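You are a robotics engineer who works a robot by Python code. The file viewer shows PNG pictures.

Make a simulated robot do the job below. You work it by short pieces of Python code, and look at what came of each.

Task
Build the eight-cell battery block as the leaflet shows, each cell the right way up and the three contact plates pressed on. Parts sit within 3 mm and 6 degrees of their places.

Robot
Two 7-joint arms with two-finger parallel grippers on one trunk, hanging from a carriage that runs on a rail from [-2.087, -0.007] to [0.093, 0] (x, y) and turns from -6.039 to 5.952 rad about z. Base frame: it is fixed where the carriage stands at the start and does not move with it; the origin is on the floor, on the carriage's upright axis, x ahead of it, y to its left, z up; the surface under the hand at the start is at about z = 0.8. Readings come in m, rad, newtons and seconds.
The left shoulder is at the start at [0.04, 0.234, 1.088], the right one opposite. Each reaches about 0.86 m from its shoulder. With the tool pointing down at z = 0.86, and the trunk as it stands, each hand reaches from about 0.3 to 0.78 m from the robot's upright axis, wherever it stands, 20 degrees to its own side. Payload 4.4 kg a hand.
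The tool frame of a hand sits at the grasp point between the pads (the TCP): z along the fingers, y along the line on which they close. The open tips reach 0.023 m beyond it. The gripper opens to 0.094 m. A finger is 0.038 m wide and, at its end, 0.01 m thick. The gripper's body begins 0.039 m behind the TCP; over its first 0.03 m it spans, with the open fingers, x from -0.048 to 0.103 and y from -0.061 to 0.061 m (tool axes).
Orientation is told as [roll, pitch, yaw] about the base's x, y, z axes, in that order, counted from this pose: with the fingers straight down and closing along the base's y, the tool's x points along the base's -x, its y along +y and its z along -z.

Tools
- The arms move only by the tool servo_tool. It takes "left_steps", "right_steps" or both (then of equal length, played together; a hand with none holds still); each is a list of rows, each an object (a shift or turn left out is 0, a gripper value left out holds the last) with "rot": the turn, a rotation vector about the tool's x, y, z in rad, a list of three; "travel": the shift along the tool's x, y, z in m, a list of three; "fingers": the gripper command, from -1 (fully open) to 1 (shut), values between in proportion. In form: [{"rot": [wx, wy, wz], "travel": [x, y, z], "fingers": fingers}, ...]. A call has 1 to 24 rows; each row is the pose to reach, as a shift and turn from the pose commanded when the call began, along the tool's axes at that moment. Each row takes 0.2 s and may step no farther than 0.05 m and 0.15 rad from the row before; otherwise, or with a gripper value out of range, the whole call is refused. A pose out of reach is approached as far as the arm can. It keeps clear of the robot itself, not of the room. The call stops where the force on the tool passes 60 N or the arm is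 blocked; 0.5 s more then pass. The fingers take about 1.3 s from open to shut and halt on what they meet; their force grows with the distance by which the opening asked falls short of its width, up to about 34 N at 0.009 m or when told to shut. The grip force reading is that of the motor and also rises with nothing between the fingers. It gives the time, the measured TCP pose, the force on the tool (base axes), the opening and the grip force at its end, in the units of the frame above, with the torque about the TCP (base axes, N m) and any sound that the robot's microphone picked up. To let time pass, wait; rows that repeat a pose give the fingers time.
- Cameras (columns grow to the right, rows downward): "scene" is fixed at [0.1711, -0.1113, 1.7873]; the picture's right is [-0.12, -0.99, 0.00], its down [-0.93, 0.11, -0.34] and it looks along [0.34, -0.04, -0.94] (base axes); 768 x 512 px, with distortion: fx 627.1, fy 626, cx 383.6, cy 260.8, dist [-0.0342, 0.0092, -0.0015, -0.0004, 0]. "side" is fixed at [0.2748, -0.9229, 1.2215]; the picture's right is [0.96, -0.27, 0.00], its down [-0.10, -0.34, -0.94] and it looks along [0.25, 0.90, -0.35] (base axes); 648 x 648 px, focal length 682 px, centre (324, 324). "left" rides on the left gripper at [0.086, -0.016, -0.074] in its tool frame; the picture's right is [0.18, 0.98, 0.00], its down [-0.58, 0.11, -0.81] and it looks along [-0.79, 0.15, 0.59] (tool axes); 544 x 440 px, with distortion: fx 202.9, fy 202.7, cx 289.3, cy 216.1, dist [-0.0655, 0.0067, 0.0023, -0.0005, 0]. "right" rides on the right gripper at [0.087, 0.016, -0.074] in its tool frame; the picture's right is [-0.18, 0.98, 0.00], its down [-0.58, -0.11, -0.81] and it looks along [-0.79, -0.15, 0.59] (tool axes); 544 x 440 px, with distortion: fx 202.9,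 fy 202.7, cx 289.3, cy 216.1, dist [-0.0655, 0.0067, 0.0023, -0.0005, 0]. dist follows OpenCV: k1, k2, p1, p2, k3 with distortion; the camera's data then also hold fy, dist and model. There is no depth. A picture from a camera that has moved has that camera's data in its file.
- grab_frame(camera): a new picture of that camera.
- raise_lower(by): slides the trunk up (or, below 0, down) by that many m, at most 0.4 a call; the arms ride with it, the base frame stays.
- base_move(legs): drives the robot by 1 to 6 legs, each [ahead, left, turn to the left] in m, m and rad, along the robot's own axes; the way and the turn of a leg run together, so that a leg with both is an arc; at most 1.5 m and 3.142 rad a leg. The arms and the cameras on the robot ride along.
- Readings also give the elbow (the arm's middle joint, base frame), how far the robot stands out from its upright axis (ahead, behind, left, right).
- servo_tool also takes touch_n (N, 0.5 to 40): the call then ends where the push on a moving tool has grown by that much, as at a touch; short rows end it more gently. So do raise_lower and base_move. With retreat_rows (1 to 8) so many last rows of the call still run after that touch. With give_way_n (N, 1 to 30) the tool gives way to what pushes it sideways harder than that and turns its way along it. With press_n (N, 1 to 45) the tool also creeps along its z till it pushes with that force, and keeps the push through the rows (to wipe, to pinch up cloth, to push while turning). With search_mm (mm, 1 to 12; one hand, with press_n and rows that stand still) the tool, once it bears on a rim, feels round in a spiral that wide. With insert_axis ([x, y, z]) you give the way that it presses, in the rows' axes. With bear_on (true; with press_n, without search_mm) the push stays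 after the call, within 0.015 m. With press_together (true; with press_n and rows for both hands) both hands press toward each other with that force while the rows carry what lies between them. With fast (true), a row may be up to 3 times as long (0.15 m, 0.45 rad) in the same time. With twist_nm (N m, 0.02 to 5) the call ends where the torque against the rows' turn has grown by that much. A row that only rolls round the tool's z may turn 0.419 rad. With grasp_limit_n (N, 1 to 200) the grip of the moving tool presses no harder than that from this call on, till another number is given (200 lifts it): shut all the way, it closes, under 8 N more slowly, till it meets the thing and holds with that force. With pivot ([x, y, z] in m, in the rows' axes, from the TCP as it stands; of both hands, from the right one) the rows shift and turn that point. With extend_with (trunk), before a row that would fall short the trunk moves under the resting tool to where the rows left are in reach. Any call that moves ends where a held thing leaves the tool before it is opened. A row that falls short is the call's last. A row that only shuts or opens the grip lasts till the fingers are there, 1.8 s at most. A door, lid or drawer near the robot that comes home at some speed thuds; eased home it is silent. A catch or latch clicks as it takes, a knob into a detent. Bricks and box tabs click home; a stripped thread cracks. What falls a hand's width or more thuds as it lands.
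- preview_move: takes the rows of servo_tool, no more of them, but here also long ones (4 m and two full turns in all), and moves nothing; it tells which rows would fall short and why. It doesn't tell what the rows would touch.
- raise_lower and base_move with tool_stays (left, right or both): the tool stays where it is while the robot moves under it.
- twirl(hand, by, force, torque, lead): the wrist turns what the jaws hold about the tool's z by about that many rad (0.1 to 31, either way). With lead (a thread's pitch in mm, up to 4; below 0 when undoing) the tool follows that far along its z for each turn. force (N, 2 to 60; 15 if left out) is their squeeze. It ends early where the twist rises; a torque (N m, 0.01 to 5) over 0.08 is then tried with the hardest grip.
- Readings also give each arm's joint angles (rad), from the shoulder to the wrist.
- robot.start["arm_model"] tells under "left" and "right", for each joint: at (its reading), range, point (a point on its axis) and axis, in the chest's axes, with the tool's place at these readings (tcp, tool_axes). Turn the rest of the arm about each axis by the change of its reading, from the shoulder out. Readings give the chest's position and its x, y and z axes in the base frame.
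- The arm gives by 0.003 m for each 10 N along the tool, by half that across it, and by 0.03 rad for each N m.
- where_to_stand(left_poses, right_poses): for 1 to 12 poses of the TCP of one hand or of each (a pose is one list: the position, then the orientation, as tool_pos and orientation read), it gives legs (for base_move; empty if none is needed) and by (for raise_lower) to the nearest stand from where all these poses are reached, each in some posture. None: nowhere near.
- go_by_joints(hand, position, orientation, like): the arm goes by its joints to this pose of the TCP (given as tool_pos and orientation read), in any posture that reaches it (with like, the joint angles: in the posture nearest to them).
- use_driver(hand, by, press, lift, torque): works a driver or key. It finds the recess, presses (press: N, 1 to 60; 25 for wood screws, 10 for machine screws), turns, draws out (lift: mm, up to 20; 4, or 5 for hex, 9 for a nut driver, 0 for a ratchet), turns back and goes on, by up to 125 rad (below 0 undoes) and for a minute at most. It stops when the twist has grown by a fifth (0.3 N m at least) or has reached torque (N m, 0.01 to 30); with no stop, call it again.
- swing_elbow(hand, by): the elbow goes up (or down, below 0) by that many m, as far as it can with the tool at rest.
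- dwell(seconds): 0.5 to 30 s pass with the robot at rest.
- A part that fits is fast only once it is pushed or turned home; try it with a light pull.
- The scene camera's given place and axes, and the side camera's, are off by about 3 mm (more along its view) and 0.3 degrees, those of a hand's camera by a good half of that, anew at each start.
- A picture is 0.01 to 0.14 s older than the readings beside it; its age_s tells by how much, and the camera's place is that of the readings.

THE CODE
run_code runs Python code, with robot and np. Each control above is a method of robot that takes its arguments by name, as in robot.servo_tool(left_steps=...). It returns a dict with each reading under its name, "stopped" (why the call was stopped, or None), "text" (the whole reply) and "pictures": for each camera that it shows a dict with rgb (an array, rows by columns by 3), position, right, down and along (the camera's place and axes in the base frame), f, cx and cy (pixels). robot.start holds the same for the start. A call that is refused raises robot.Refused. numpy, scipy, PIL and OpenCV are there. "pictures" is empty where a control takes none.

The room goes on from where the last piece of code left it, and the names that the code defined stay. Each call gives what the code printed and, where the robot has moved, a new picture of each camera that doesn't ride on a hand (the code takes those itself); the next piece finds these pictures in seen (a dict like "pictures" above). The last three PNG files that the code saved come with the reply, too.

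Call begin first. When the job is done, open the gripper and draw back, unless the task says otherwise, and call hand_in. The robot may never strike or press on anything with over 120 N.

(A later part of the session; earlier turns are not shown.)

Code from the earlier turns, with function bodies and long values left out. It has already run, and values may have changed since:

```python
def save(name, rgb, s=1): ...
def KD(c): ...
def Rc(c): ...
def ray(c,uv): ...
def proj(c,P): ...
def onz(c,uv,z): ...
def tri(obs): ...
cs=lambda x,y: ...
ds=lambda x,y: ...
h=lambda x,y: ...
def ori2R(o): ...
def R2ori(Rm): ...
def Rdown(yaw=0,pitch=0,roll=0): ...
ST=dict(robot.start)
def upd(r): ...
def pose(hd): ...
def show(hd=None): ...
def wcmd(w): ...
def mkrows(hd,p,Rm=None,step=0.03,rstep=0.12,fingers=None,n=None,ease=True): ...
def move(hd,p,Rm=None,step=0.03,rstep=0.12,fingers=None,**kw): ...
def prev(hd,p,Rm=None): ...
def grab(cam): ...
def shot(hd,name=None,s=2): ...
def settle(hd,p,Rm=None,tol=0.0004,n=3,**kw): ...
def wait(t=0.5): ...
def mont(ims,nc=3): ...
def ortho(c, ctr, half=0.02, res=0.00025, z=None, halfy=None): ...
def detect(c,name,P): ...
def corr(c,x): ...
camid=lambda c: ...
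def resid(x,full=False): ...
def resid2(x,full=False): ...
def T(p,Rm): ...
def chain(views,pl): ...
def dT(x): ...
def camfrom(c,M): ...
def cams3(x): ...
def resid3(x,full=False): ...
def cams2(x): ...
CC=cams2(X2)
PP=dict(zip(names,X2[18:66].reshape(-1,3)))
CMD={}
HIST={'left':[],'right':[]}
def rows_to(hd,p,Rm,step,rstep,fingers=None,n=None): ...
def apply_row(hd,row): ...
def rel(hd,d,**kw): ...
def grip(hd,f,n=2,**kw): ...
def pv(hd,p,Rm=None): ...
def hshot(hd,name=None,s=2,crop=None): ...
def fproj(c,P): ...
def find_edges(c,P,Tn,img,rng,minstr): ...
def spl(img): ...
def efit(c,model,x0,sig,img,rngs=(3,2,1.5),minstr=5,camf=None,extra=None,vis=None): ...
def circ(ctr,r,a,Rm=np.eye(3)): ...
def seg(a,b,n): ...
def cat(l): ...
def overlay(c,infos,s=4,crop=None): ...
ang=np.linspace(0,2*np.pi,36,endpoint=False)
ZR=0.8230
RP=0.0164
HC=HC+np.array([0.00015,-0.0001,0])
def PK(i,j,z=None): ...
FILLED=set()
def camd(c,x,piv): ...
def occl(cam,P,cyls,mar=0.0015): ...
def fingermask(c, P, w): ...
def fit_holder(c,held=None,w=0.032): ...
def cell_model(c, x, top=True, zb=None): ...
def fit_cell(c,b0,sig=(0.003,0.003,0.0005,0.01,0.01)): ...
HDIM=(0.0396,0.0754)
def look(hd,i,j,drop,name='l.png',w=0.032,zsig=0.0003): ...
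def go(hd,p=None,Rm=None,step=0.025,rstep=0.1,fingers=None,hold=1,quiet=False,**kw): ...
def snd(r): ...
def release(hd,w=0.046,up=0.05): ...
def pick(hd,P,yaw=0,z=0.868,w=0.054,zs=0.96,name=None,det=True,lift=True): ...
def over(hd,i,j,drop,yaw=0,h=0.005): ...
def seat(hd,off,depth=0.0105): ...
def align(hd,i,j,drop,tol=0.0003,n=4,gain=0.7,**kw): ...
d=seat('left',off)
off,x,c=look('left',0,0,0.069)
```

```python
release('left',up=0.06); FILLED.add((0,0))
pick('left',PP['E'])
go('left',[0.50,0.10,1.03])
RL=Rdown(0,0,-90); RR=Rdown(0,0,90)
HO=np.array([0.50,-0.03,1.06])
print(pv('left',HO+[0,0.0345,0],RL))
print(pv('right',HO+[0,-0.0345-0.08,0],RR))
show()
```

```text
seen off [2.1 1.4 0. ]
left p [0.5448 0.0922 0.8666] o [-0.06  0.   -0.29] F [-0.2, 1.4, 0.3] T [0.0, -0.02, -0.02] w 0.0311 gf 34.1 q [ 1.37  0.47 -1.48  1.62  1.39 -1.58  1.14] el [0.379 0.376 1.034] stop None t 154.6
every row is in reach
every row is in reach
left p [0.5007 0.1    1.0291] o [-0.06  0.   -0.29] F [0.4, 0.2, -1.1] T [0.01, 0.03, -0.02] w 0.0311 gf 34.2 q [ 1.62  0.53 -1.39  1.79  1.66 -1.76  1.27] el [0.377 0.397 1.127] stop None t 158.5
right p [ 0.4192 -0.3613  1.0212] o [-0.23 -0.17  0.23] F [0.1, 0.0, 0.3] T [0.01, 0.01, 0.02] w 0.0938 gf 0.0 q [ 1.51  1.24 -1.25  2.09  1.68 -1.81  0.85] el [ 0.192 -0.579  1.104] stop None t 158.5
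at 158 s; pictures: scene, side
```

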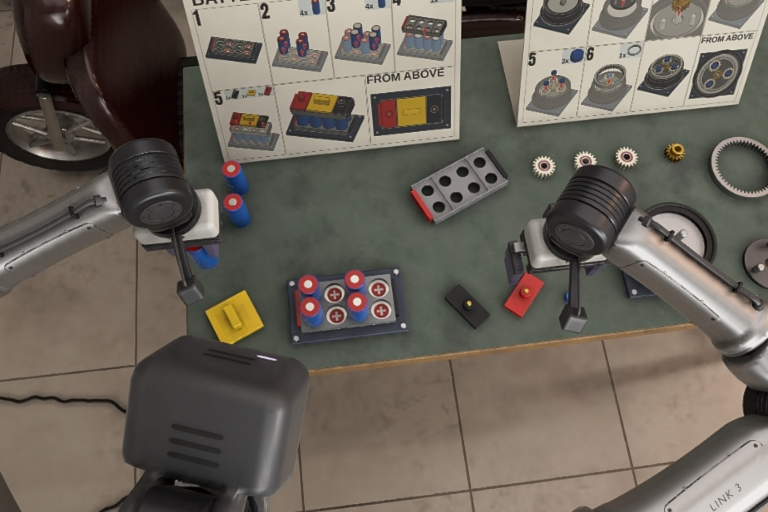

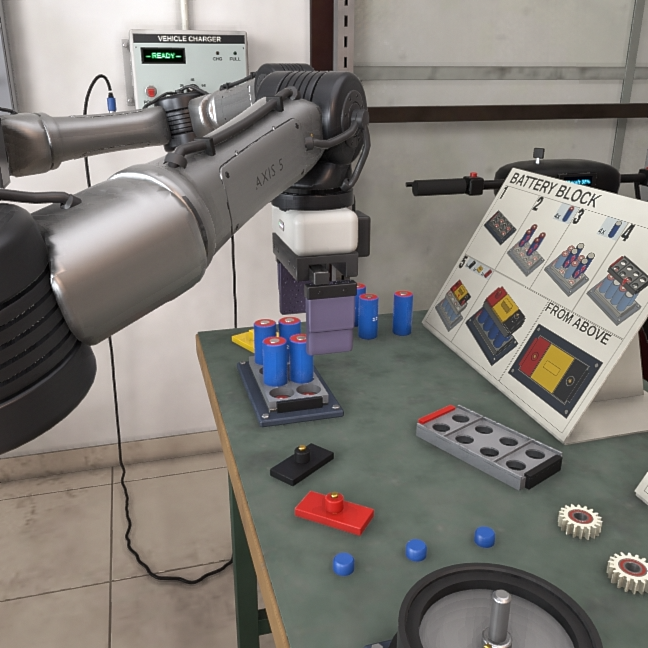

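```python
go('left',[0.50,0.06,1.06],Rdown(0,0,-45)); show('left')
go('left',HO+[0,0.0345,0],RL); show('left')
go('right',[0.46,-0.28,1.06],Rdown(0,0,45),fingers=wcmd(0.056)); show('right')
go('right',HO+[0,-0.0345-0.06,0],RR); wait(); show('right')
cr=hshot('right'); cl=hshot('left')
save('l.png',np.hstack([cl['rgb'][:300,120:460],cr['rgb'][:300,120:460]]),2.2)
print(np.mean(HIST['left'][-10:],0),np.mean(HIST['right'],0))
```

```text
left p [0.4986 0.0596 1.0598] o [-44.98  -0.11  -0.23] F [0.0, -0.3, -1.2] T [0.0, 0.0, 0.03] w 0.0311 gf 34.7 q [ 1.36  0.65 -1.08  1.86  1.81 -1.23  1.17] el [0.352 0.44  1.05 ] stop None t 160.6
left p [0.499  0.0031 1.0593] o [-89.78   0.17   0.23] F [-0.1, 0.4, -1.8] T [0.06, -0.02, -0.01] w 0.0311 gf 33.9 q [ 0.93  0.52 -0.82  1.88  2.01 -0.72  0.8 ] el [0.326 0.398 0.918] stop None t 162.8
right p [ 0.4613 -0.2814  1.0603] o [45.09  0.    0.06] F [1.1, 0.7, 0.4] T [0.06, 0.01, 0.01] w 0.0559 gf 0.1 q [ 1.35  1.19 -1.08  1.91  2.18 -1.33  0.72] el [ 0.204 -0.57   1.08 ] stop None t 165.0
right p [ 0.4998 -0.1263  1.0606] o [90.13 -0.29 -0.06] F [-0.5, 0.2, -0.3] T [-0.01, -0.02, -0.03] w 0.0559 gf 0.0 q [ 0.99  0.87 -0.91  1.88  2.53 -0.76  0.42] el [ 0.268 -0.505  0.974] stop None t 167.6
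[-0.0003 -0.0006 -0.0011 -0.0002  0.0002 -0.004 ] [ 0.0005 -0.0016  0.0004  0.0019 -0.0025  0.001 ]
at 168 s; pictures: scene, side, l.png
```

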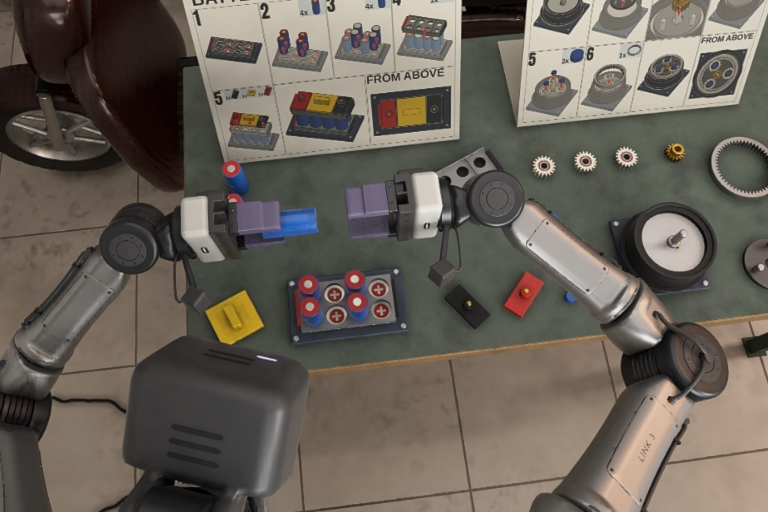

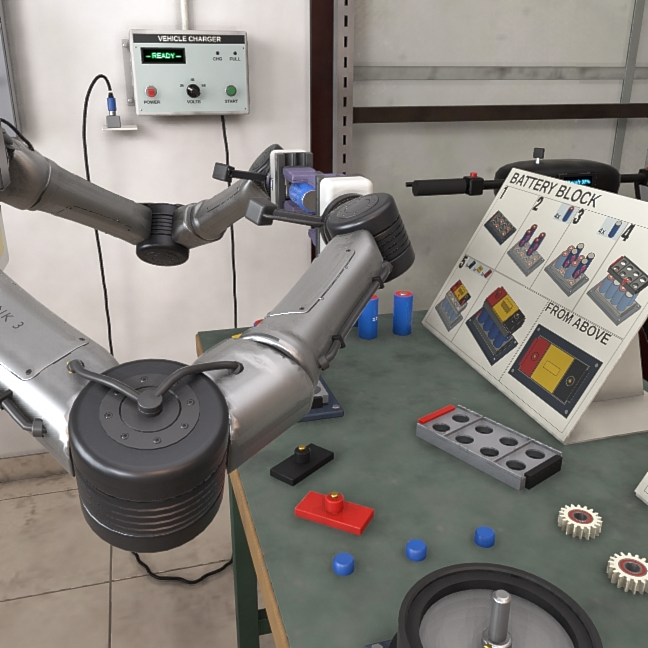

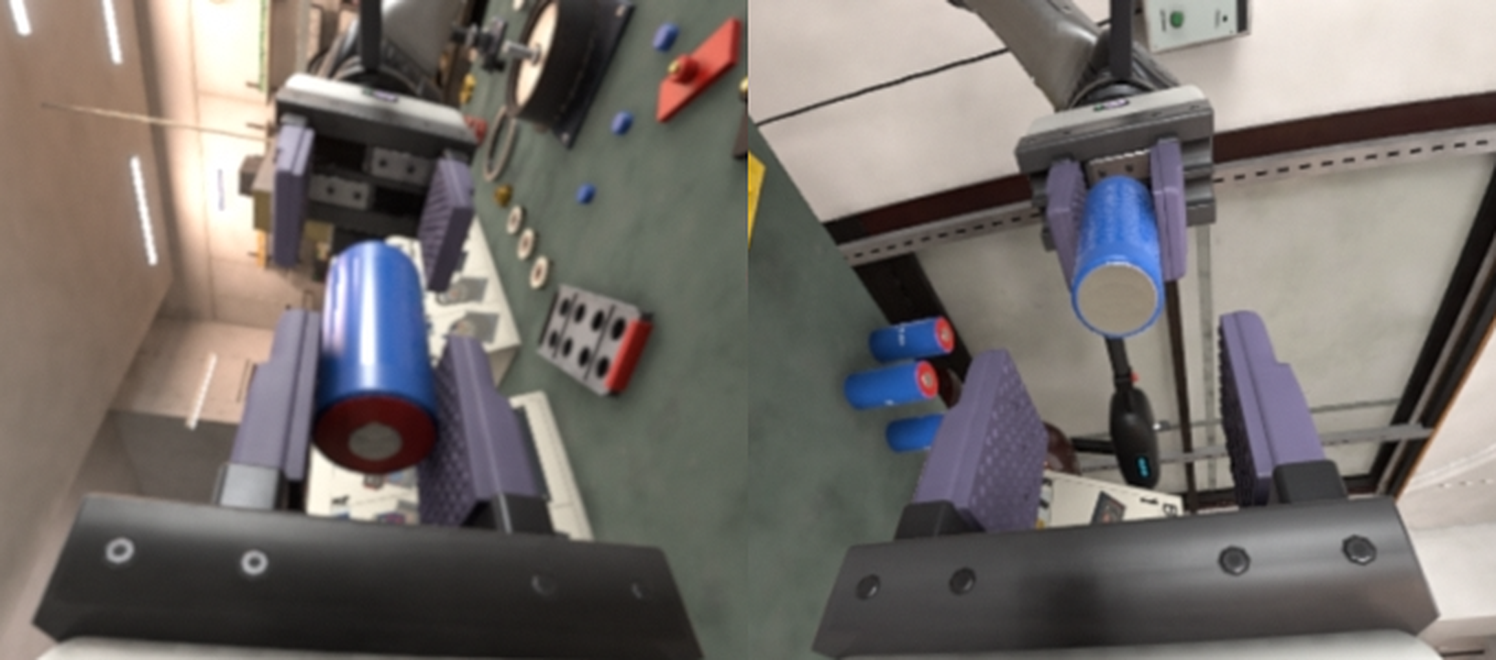

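```python
r=go('right',HO+[-0.0005,-0.0345+0.001,-0.0005],step=0.01,touch_n=5); show()
c1=hshot('right')
grip('right',wcmd(0.037),2); grip('right',1,2); show()
c2=hshot('right'); c3=hshot('left')
save('l.png',np.hstack([x['rgb'][20:280,180:400] for x in (c1,c2,c3)]),2.3)
```

```text
left p [0.4995 0.0038 1.0598] o [-89.67   0.17   0.23] F [0.1, -1.1, -1.3] T [0.03, -0.02, -0.01] w 0.0311 gf 33.9 q [ 0.93  0.52 -0.82  1.88  2.01 -0.72  0.81] el [0.32  0.402 0.915] stop None t 170.6
right p [ 0.499  -0.0655  1.0591] o [90.01 -0.29 -0.06] F [0.6, 0.2, 0.0] T [-0.01, 0.0, 0.0] w 0.0559 gf 0.2 q [ 1.05  0.76 -0.99  1.89  2.42 -0.65  0.5 ] el [ 0.3   -0.473  0.974] stop None t 170.6
left p [0.4995 0.0038 1.0597] o [-89.67   0.17   0.23] F [0.0, 0.5, -1.4] T [0.04, 0.01, 0.0] w 0.0311 gf 34.0 q [ 0.93  0.52 -0.82  1.88  2.01 -0.72  0.81] el [0.32  0.402 0.915] stop None t 172.8
right p [ 0.5006 -0.0645  1.059 ] o [90.13 -0.29 -0.06] F [0.4, 0.0, 0.7] T [0.01, 0.03, -0.01] w 0.0312 gf 33.3 q [ 1.05  0.75 -0.99  1.89  2.42 -0.65  0.5 ] el [ 0.299 -0.473  0.97 ] stop None t 172.8
at 173 s; pictures: scene, side, l.png
```

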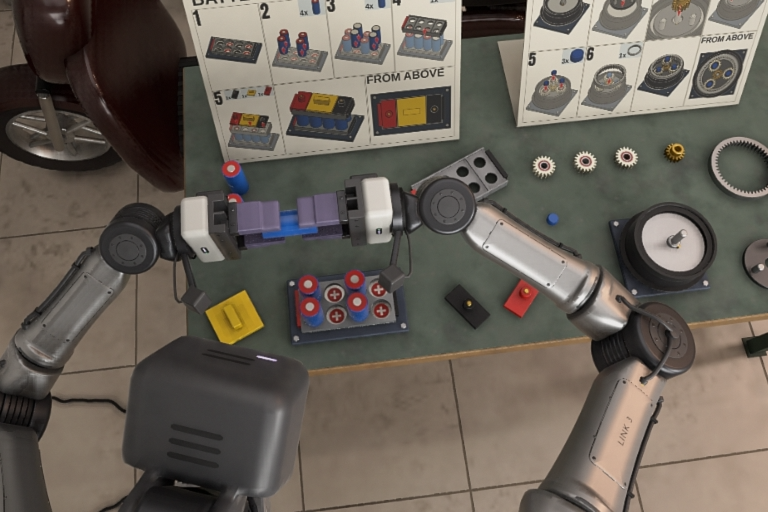

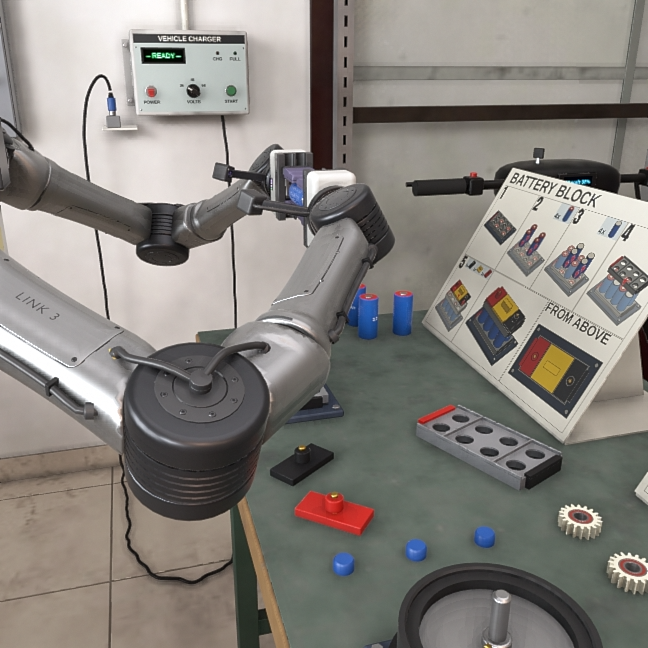

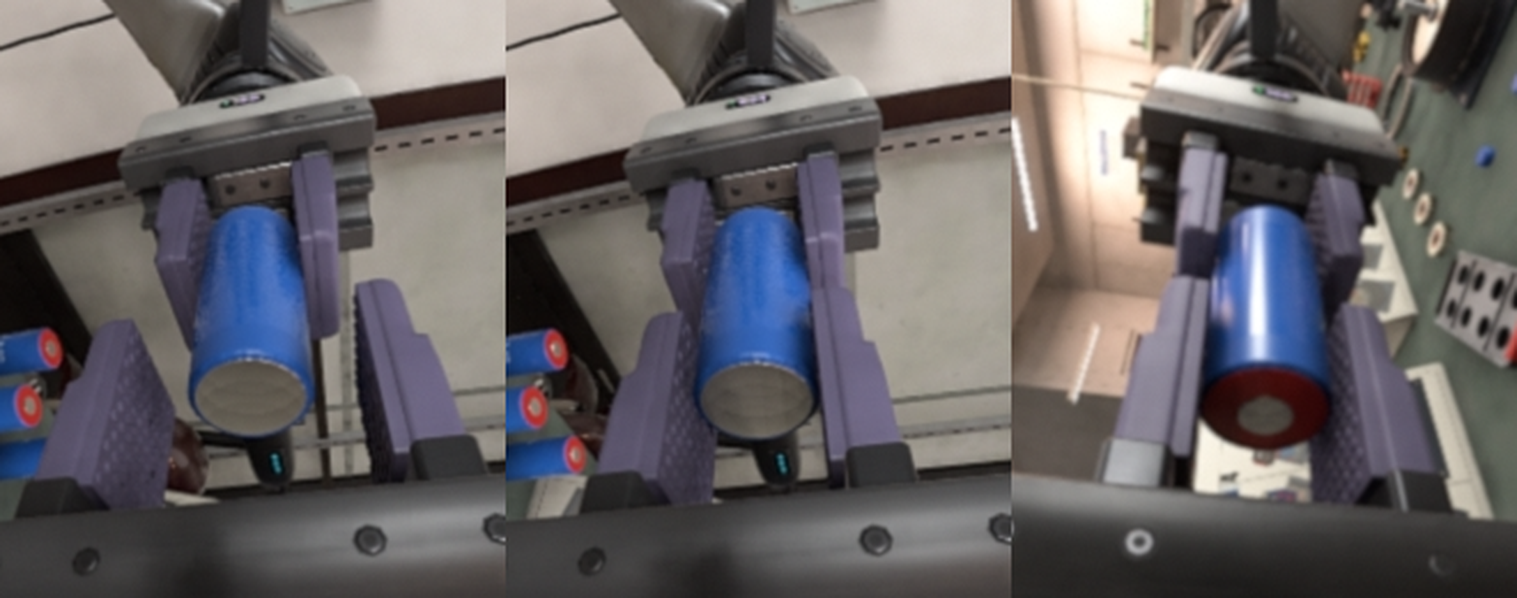

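```python
def after_handover():
    grip('left',wcmd(0.054),2); rel('left',[0,0.07,0],step=0.015); show()
    assert ST['right_gripper_width']>0.028
    go('left',[0.50,0.14,1.05],Rdown(0,0,-45)); go('left',[0.50,0.18,1.02],Rdown(0))
    go('right',[0.52,-0.11,1.04],Rdown(0,0,45)); go('right',[*SPOT,0.98],Rdown(0)); show('right')
    go('right',[*SPOT,0.885],step=0.02)
    r=go('right',[*SPOT,0.860],step=0.002,touch_n=3); show('right')
SPOT=(0.57,-0.11)
after_handover()
c=hshot('right','r.png',4,(20,280,160,420))
```

```text
left p [0.5006 0.073  1.0593] o [-89.67   0.17  -0.46] F [0.0, 0.5, 0.6] T [0.0, -0.01, 0.01] w 0.0541 gf 0.1 q [ 0.86  0.63 -0.68  1.88  2.14 -0.85  0.72] el [0.289 0.443 0.916] stop None t 175.4
right p [ 0.5005 -0.0649  1.059 ] o [89.9  -0.11 -0.11] F [0.4, -0.2, 0.1] T [-0.05, 0.0, 0.0] w 0.0312 gf 34.4 q [ 1.05  0.75 -0.99  1.89  2.42 -0.65  0.5 ] el [ 0.302 -0.47   0.972] stop None t 175.4
right p [ 0.5702 -0.1122  0.9793] o [ 0.    0.23 -0.11] F [-0.9, 0.5, -0.2] T [0.01, -0.02, -0.02] w 0.0312 gf 34.3 q [ 1.72  0.48 -1.71  1.55  1.7  -1.5   1.06] el [ 0.382 -0.379  1.161] stop None t 183.9
STOPPED: stopped in row 9 (right hand): the force on the tool changed by as much as was asked; the 
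right p [ 0.571  -0.1109  0.8721] o [ 0.11  0.23 -0.11] F [-0.6, 0.3, 1.4] T [-0.01, 0.01, -0.02] w 0.0312 gf 33.9 q [ 1.57  0.46 -1.78  1.52  1.58 -1.36  1.06] el [ 0.392 -0.376  1.104] stop stopped in row 9 (right hand): the force on the tool changed by as much as was asked; the commanded pose now lies on the row's line, as far along as the tool got t 188.1
at 188 s; pictures: scene, side, r.png
```

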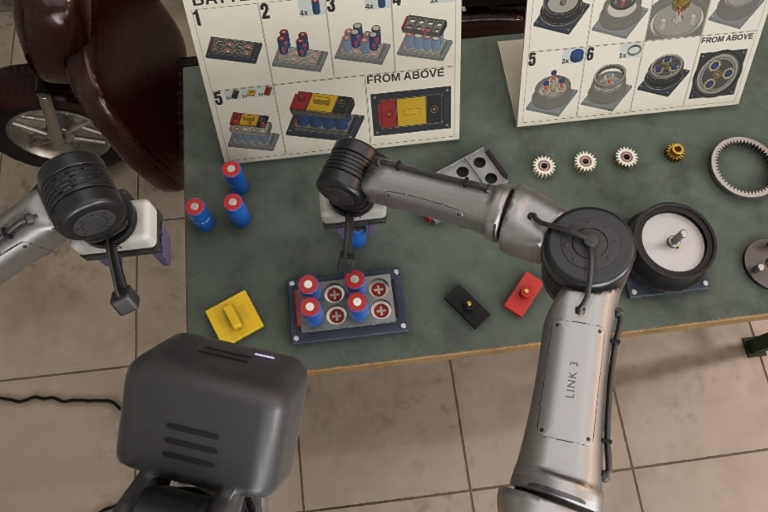

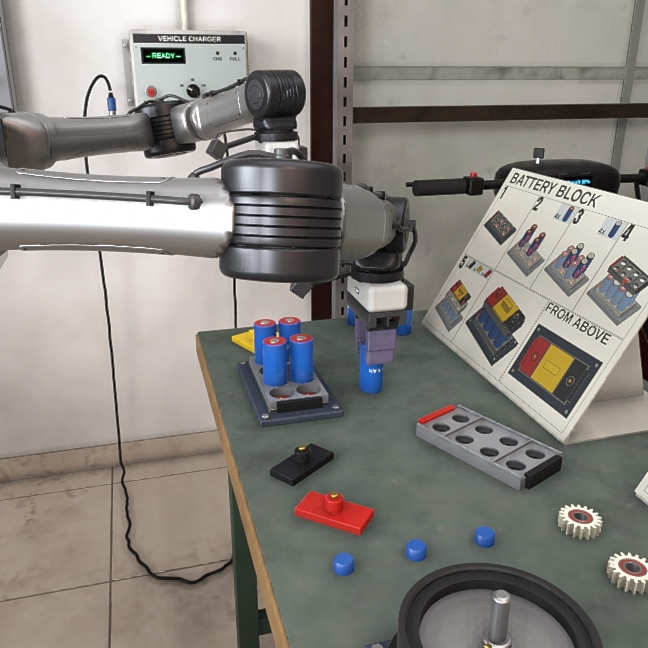

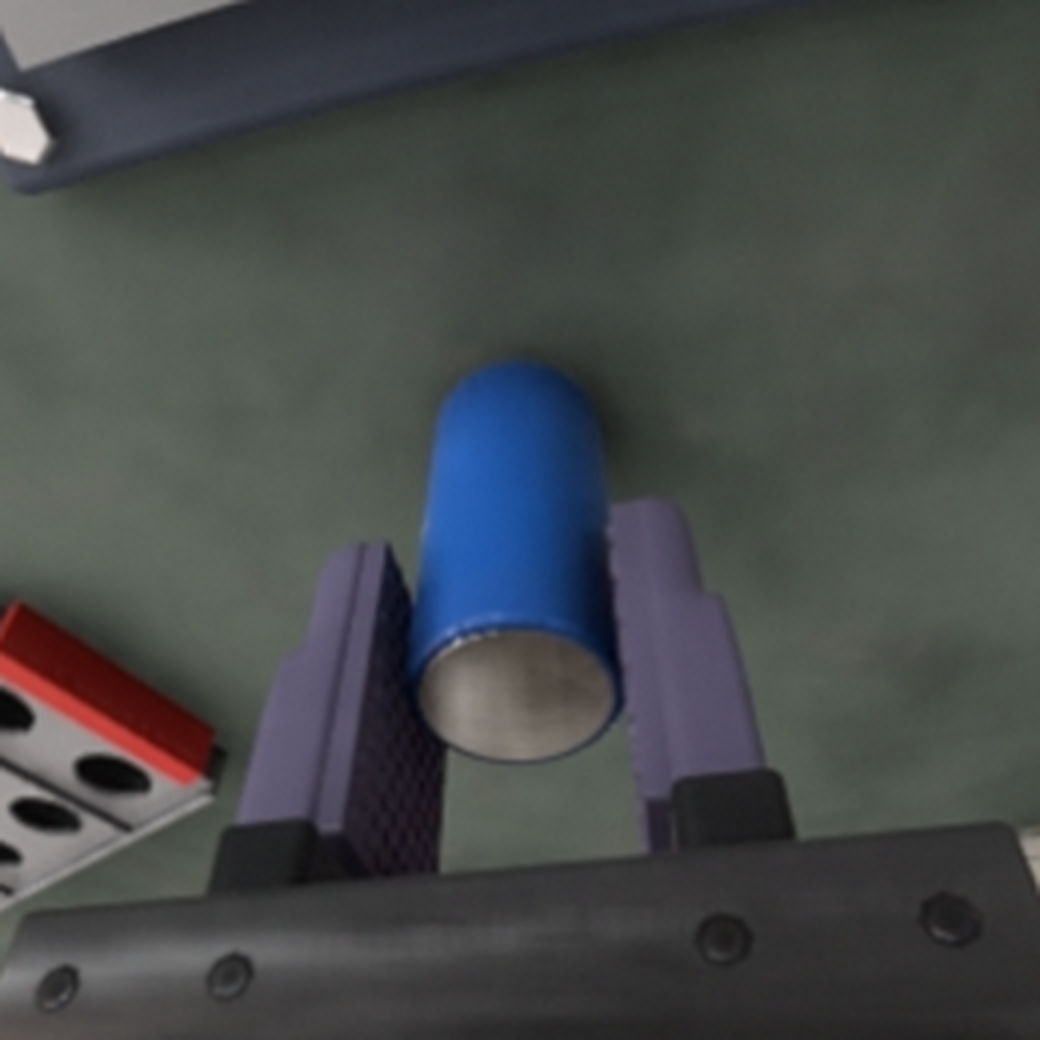

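```python
grip('right',wcmd(0.037),2); wait(0.5); c1=hshot('right'); show('right')
grip('right',wcmd(0.054),2); wait(0.5); c2=hshot('right')
rel('right',[0,0,0.05],step=0.0125); c3=hshot('right')
go('right',[*SPOT,0.99]); go('right',[0.46,-0.34,1.02])
save('r.png',np.hstack([x['rgb'][40:260,190:390] for x in (c1,c2,c3)]),2.5)
```

```text
right p [ 0.571  -0.1109  0.8721] o [ 0.11  0.23 -0.11] F [0.2, 0.6, -0.7] T [-0.01, 0.01, 0.01] w 0.0373 gf 0.1 q [ 1.57  0.46 -1.78  1.52  1.58 -1.36  1.06] el [ 0.392 -0.376  1.104] stop None t 189.3
at 197 s; pictures: scene, side, r.png
```

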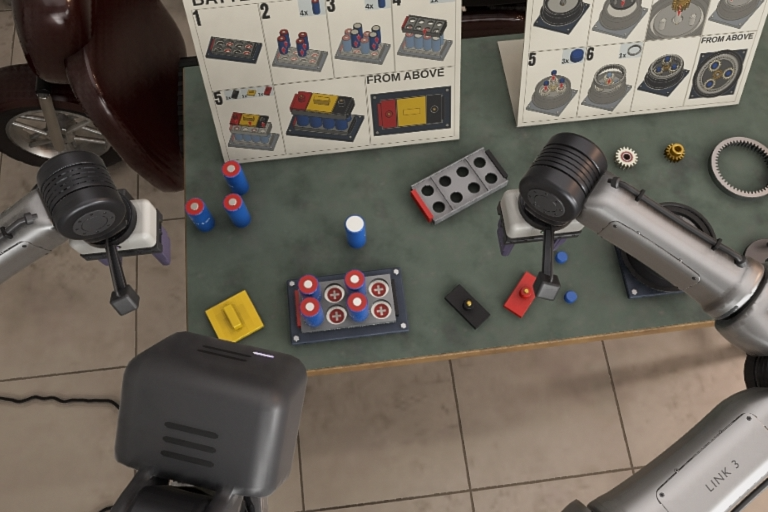

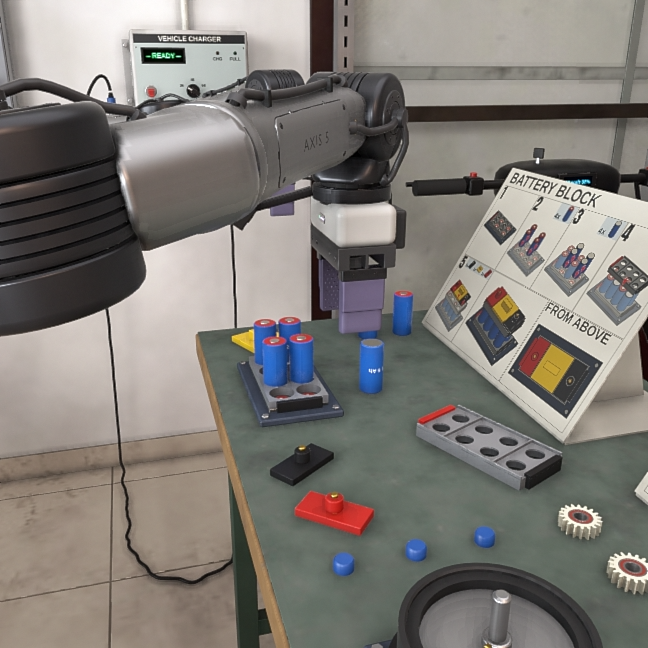

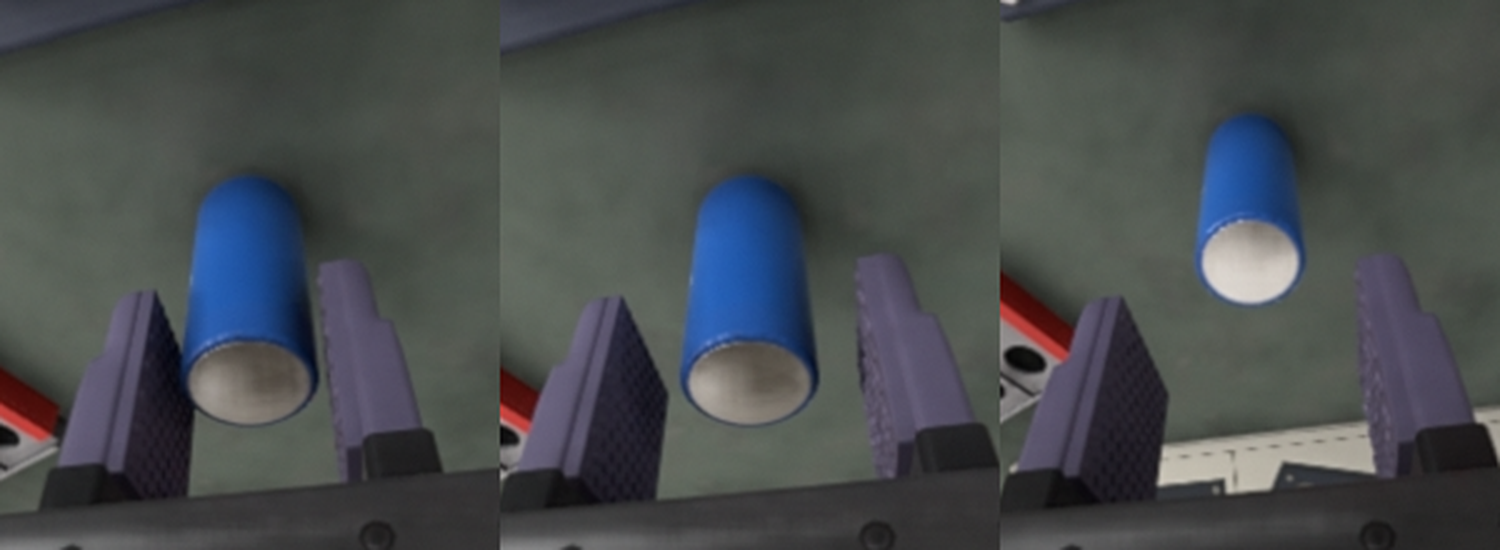

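```python
def fit_stand(c,P,z0=0.7995):
    f=c['rgb'].astype(float)
    img=spl(np.stack([f[...,2]-f[...,0],0.6*(f[...,0]-f[...,1]),0.5*f[...,1]],-1))
    def mod(x):
        Pp,Tn=cell_model(c,np.r_[x[:3],0,0],top=False); return Pp,Tn
    x,inf=efit(c,mod,[P[0],P[1],z0],(0.003,0.003,0.0002),img,rngs=(6,4,2,1.5),minstr=5)
    return x,inf
go('left',[SPOT[0],SPOT[1],0.97],Rdown(0),fingers=wcmd(0.054)); go('left',[SPOT[0],SPOT[1],0.905],step=0.02); wait(); show('left')
c=hshot('left'); x,inf=fit_stand(c,SPOT); print(x,inf['rms'])
uv,_=detect(c,'X',np.array([*PK(1,2)[:2],0.882])); 
save('a.png',overlay(c,[inf],4,(20,260,170,410)))
grip('left',wcmd(0.010),2)
go('left',[x[0],x[1],0.901]); go('left',[x[0],x[1],0.887],step=0.001,touch_n=2.5); show('left'); print(CMD['left'][0])
cT=hshot('left','l.png',4,(20,260,170,410))
XS=x
```

```text
left p [ 0.5717 -0.1117  0.9038] o [ 0.23 -0.06  0.06] F [-0.2, -1.0, 0.6] T [0.02, 0.01, 0.01] w 0.0541 gf 0.0 q [ 1.44 -0.08 -1.48  1.07  1.4  -1.6   1.14] el [0.408 0.172 1.067] stop None t 201.5
[ 0.5666 -0.1105  0.7996] 0.13562501355738873
STOPPED: stopped in row 10 (left hand): the force on the tool changed by as much as was asked; the 
left p [ 0.5666 -0.1102  0.8937] o [ 0.23 -0.06  0.06] F [-0.6, -0.2, -0.3] T [-0.01, 0.01, 0.0] w 0.0102 gf 0.2 q [ 1.42 -0.08 -1.48  1.08  1.39 -1.59  1.15] el [0.408 0.173 1.056] stop stopped in row 10 (left hand): the force on the tool changed by as much as was asked; the commanded pose now lies on the row's line, as far along as the tool got t 206.1
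[ 0.5666 -0.1105  0.8937]
at 206 s; pictures: scene, side, a.png, l.png
```

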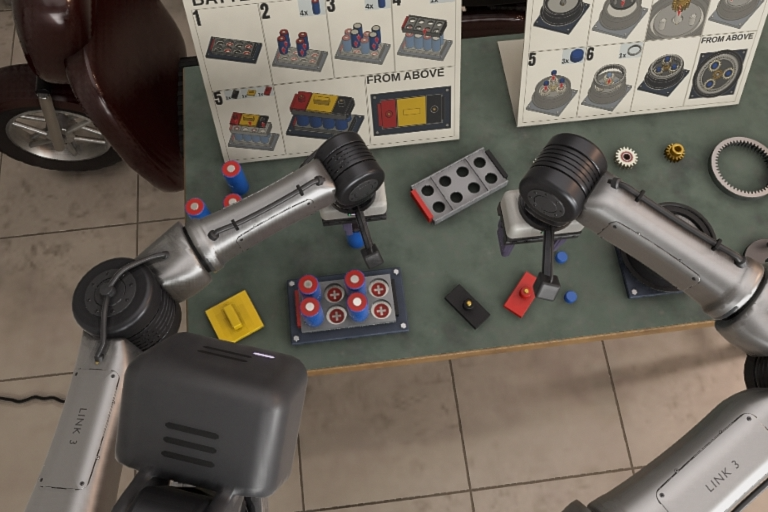

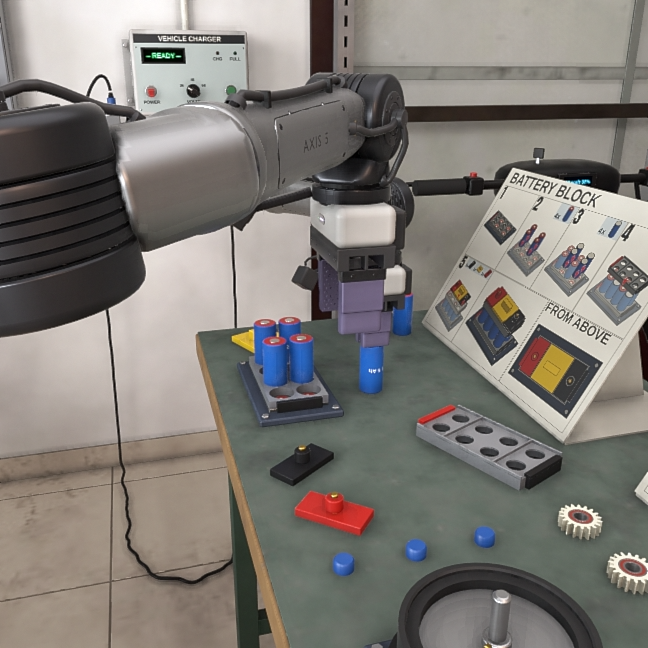

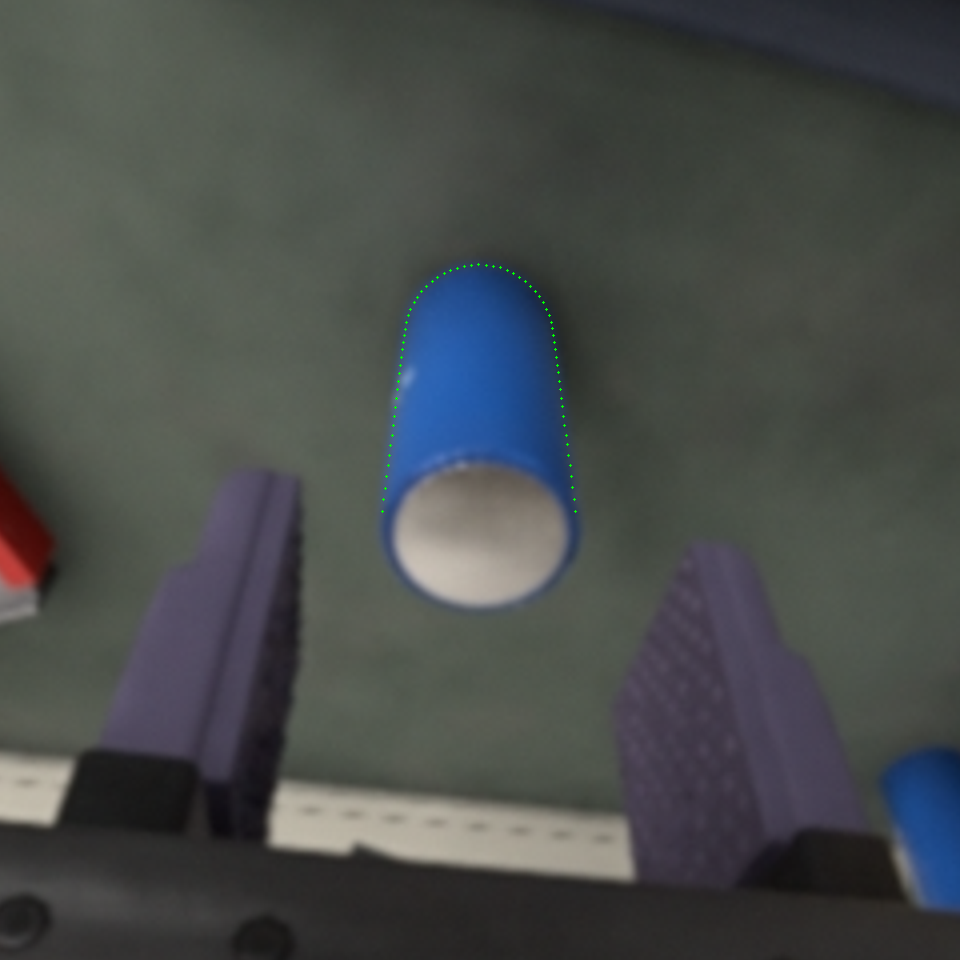

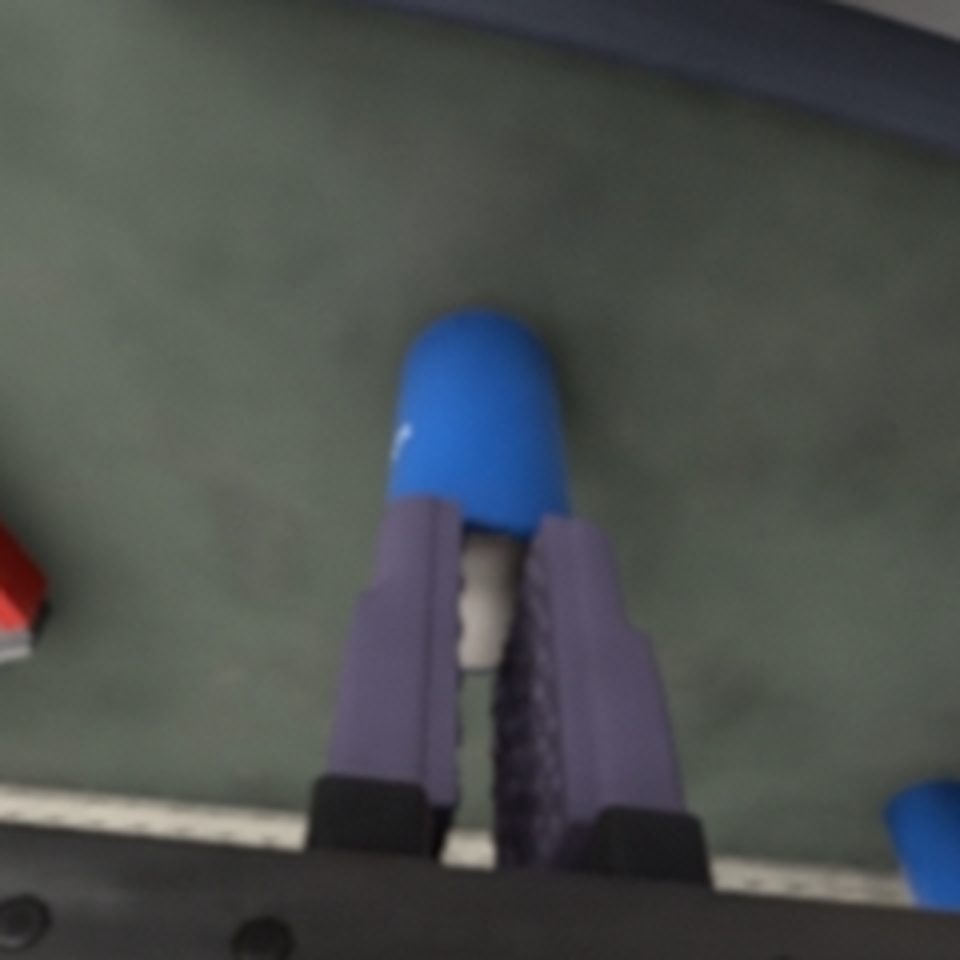

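```python
rel('left',[0,0,0.006],step=0.003); grip('left',wcmd(0.044),2)
go('left',[XS[0]+0.001,XS[1],0.887],step=0.003,touch_n=3); show('left')
c1=hshot('left')
grip('left',wcmd(0.035),2); grip('left',1,2); show('left'); c2=hshot('left')
rel('left',[0,0,0.004],step=0.002); wait(1.0); show('left'); c3=hshot('left')
save('l.png',np.hstack([x['rgb'][60:240,220:360] for x in (c1,c2,c3)]),3.5)
```

```text
left p [ 0.5689 -0.112   0.8867] o [ 0.23 -0.06  0.06] F [0.3, -0.2, 0.2] T [0.0, 0.02, 0.05] w 0.0439 gf 0.1 q [ 1.4  -0.08 -1.48  1.07  1.38 -1.58  1.14] el [0.406 0.172 1.053] stop None t 209.4
left p [ 0.569  -0.112   0.8867] o [ 0.23 -0.06  0.06] F [0.1, 0.5, 0.8] T [0.03, 0.01, 0.0] w 0.0309 gf 34.1 q [ 1.4  -0.08 -1.48  1.07  1.38 -1.58  1.14] el [0.406 0.172 1.053] stop None t 211.4
left p [ 0.5681 -0.1098  0.891 ] o [ 0.23 -0.06  0.06] F [0.5, 0.3, -1.6] T [-0.05, -0.02, -0.01] w 0.0309 gf 33.7 q [ 1.41 -0.08 -1.48  1.07  1.38 -1.58  1.15] el [0.408 0.17  1.054] stop None t 213.4
at 213 s; pictures: scene, side, l.png
```

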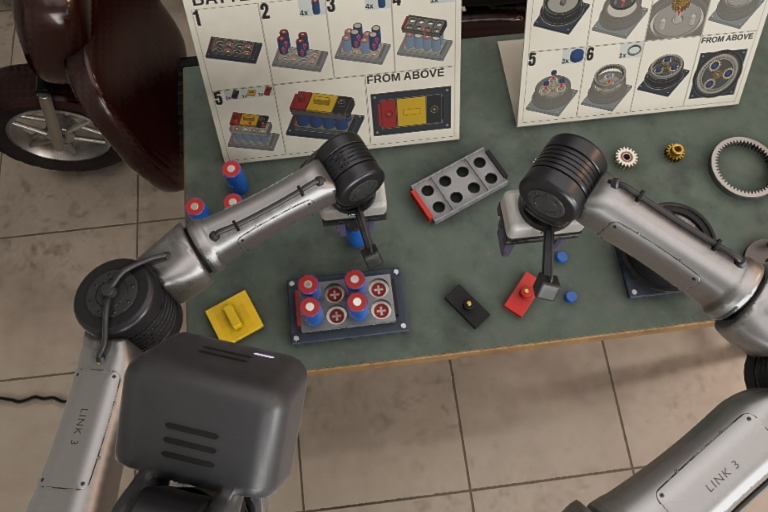

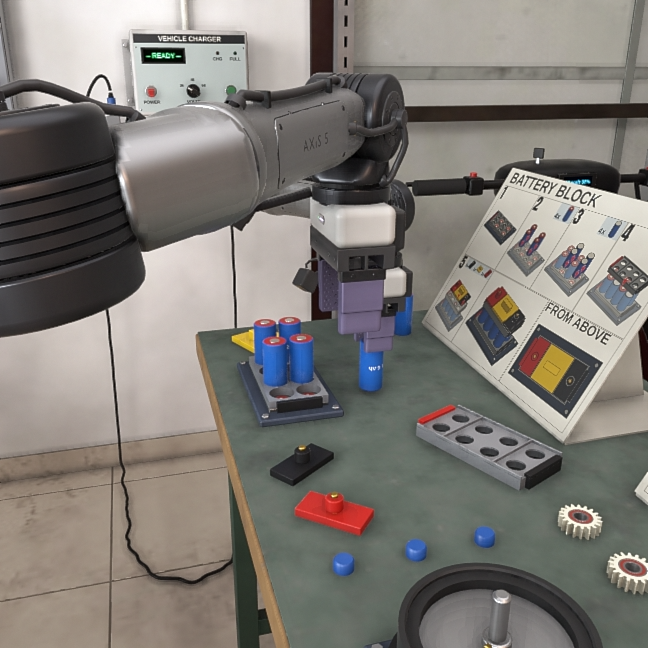

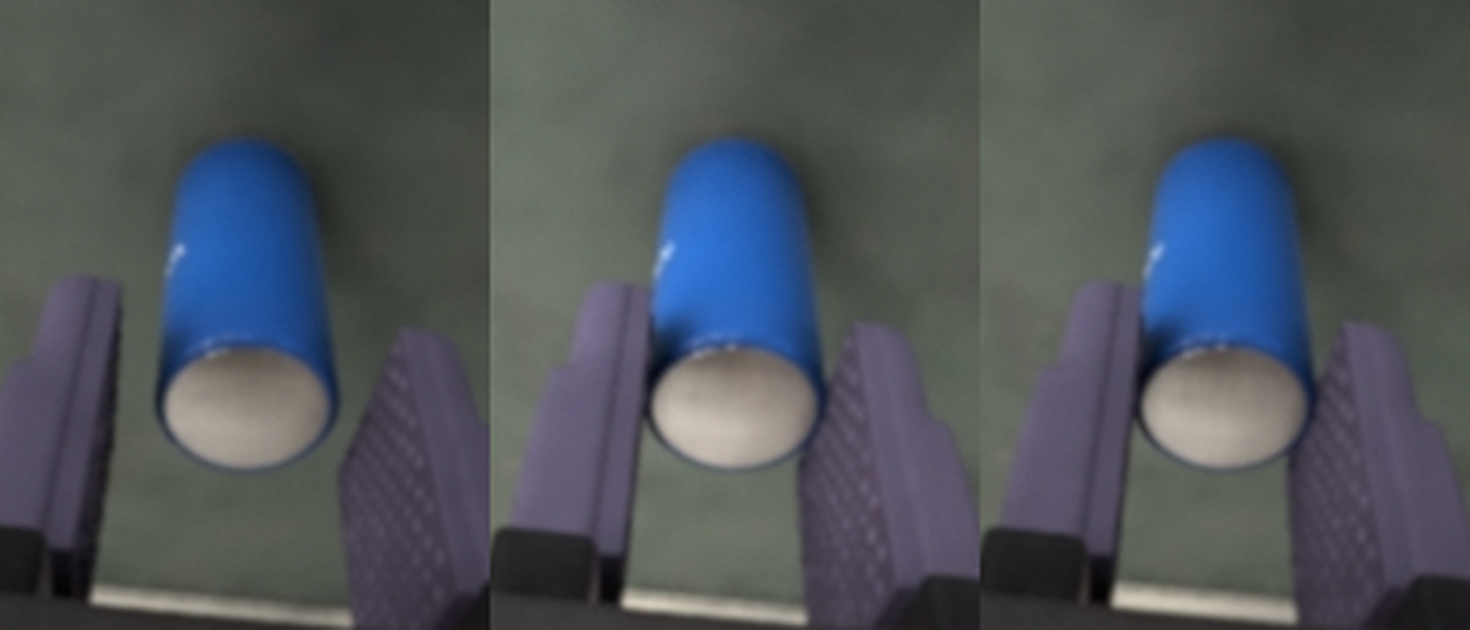

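```python
for ci in (1,10,4,13):
    def hm(x):
        C=np.array([HC[0],HC[1],0]); return seg(C+[-0.0396,-0.07,x[0]],C+[-0.0396,0.07,x[0]],40)
    x,inf=efit(CC[ci],hm,[0.808],[0.003],spl(CC[ci]['rgb']),rngs=(2,1.5)); print(x,inf['rms'])
ZB=0.8085
def fit_holder(c,held=None,w=0.032):
    piv=c['cmd'][:3,3]; piv=np.array([piv[0],piv[1],0.83])
    emp=[(i,j) for i in(0,1) for j in range(4) if (i,j) not in FILLED]
    l=[circ(PK(i,j),RP,ang) for i,j in emp]; own=[None]*(36*len(emp))
    for k in FILLED:
        o=c['position']-PK(*k); a0=np.arctan2(o[1],o[0]); l.append(circ(PK(*k),RP-0.0001,a0+np.linspace(-0.9,0.9,11))); own+=[k]*11
    hx,hy=HDIM
    l+=[seg(HC*[1,1,0]+a+[0,0,ZR],HC*[1,1,0]+b+[0,0,ZR],n) for a,b,n in(([hx,-hy+.003,0],[hx,hy-.003,0],30),([-hx+.003,hy,0],[hx-.003,hy,0],16),([-hx+.003,-hy,0],[hx-.003,-hy,0],16))]
    l.append(seg(HC*[1,1,0]+[-hx,-0.07,ZB],HC*[1,1,0]+[-hx,0.07,ZB],20))
    PT=cat(l); own+=[None]*(len(PT[0])-len(own))
    def vis(cam,P):
        ok=fingermask(c,P,w)
        if held is not None: ok&=occl(cam,P,[held],0.0008)
        for k in FILLED: ok&=occl(cam,P,[(PK(*k),0.823,0.883,0.016)])|np.array([o==k for o in own])
        return ok
    x,inf=efit(c,lambda x:PT,np.zeros(6),[0.002,0.002,0.001]+[0.004]*3,spl(c['rgb']),rngs=(4,3,2,1.5),camf=lambda x:camd(c,x,piv),vis=vis,minstr=6)
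    return camd(c,x,piv),x,inf
DS=0.0878
def over(hd,i,j,drop,yaw=0,h=0.005,zs=0.995,dxy=(0,0)):
    P=PK(i,j)+[*dxy,0]
    r=go(hd,[*CMD[hd][0][:2],zs],step=0.015); assert not r['stopped']
    r=go(hd,[P[0],P[1],zs],Rdown(yaw),step=0.015); assert not r['stopped']
    r=go(hd,[P[0],P[1],0.888+drop],step=0.01); assert not r['stopped']
    r=go(hd,[P[0],P[1],ZR+drop+h],step=0.005,touch_n=3); assert not r['stopped']
over('left',1,3,DS,dxy=(0.001,0))
off=align('left',1,3,DS,tol=0.0004,n=3)
```

```text
[0.8144] 0.14401437033220704
[0.8142] 0.2494054514822772
[0.8196] 0.2578976061218943
[0.8196] 0.2684279962156848
holder d [ 1.4 -0.1 -0.9 -0.7 -2.1 -1.7] rms 0.30 n 144 | cell off [2.15 0.11 4.01] tilt [-0.3 -1.6] rms 0.21
holder d [ 1.5  0.4 -1.5 -0.  -0.9 -0.8] rms 0.25 n 135 | cell off [0.3  0.48 3.47] tilt [-1.9 -1.6] rms 0.16
holder d [ 1.1 -0.1 -0.6  0.  -0.2 -0.4] rms 0.22 n 135 | cell off [-0.34 -0.27  4.44] tilt [-2.5 -1.7] rms 0.24
holder d [ 0.8 -0.3 -0.7  1.1 -0.3 -0.3] rms 0.21 n 139 | cell off [-0.36 -0.37  4.31] tilt [-2.3 -1.7] rms 0.23
at 225 s; pictures: scene, side, l.png
```

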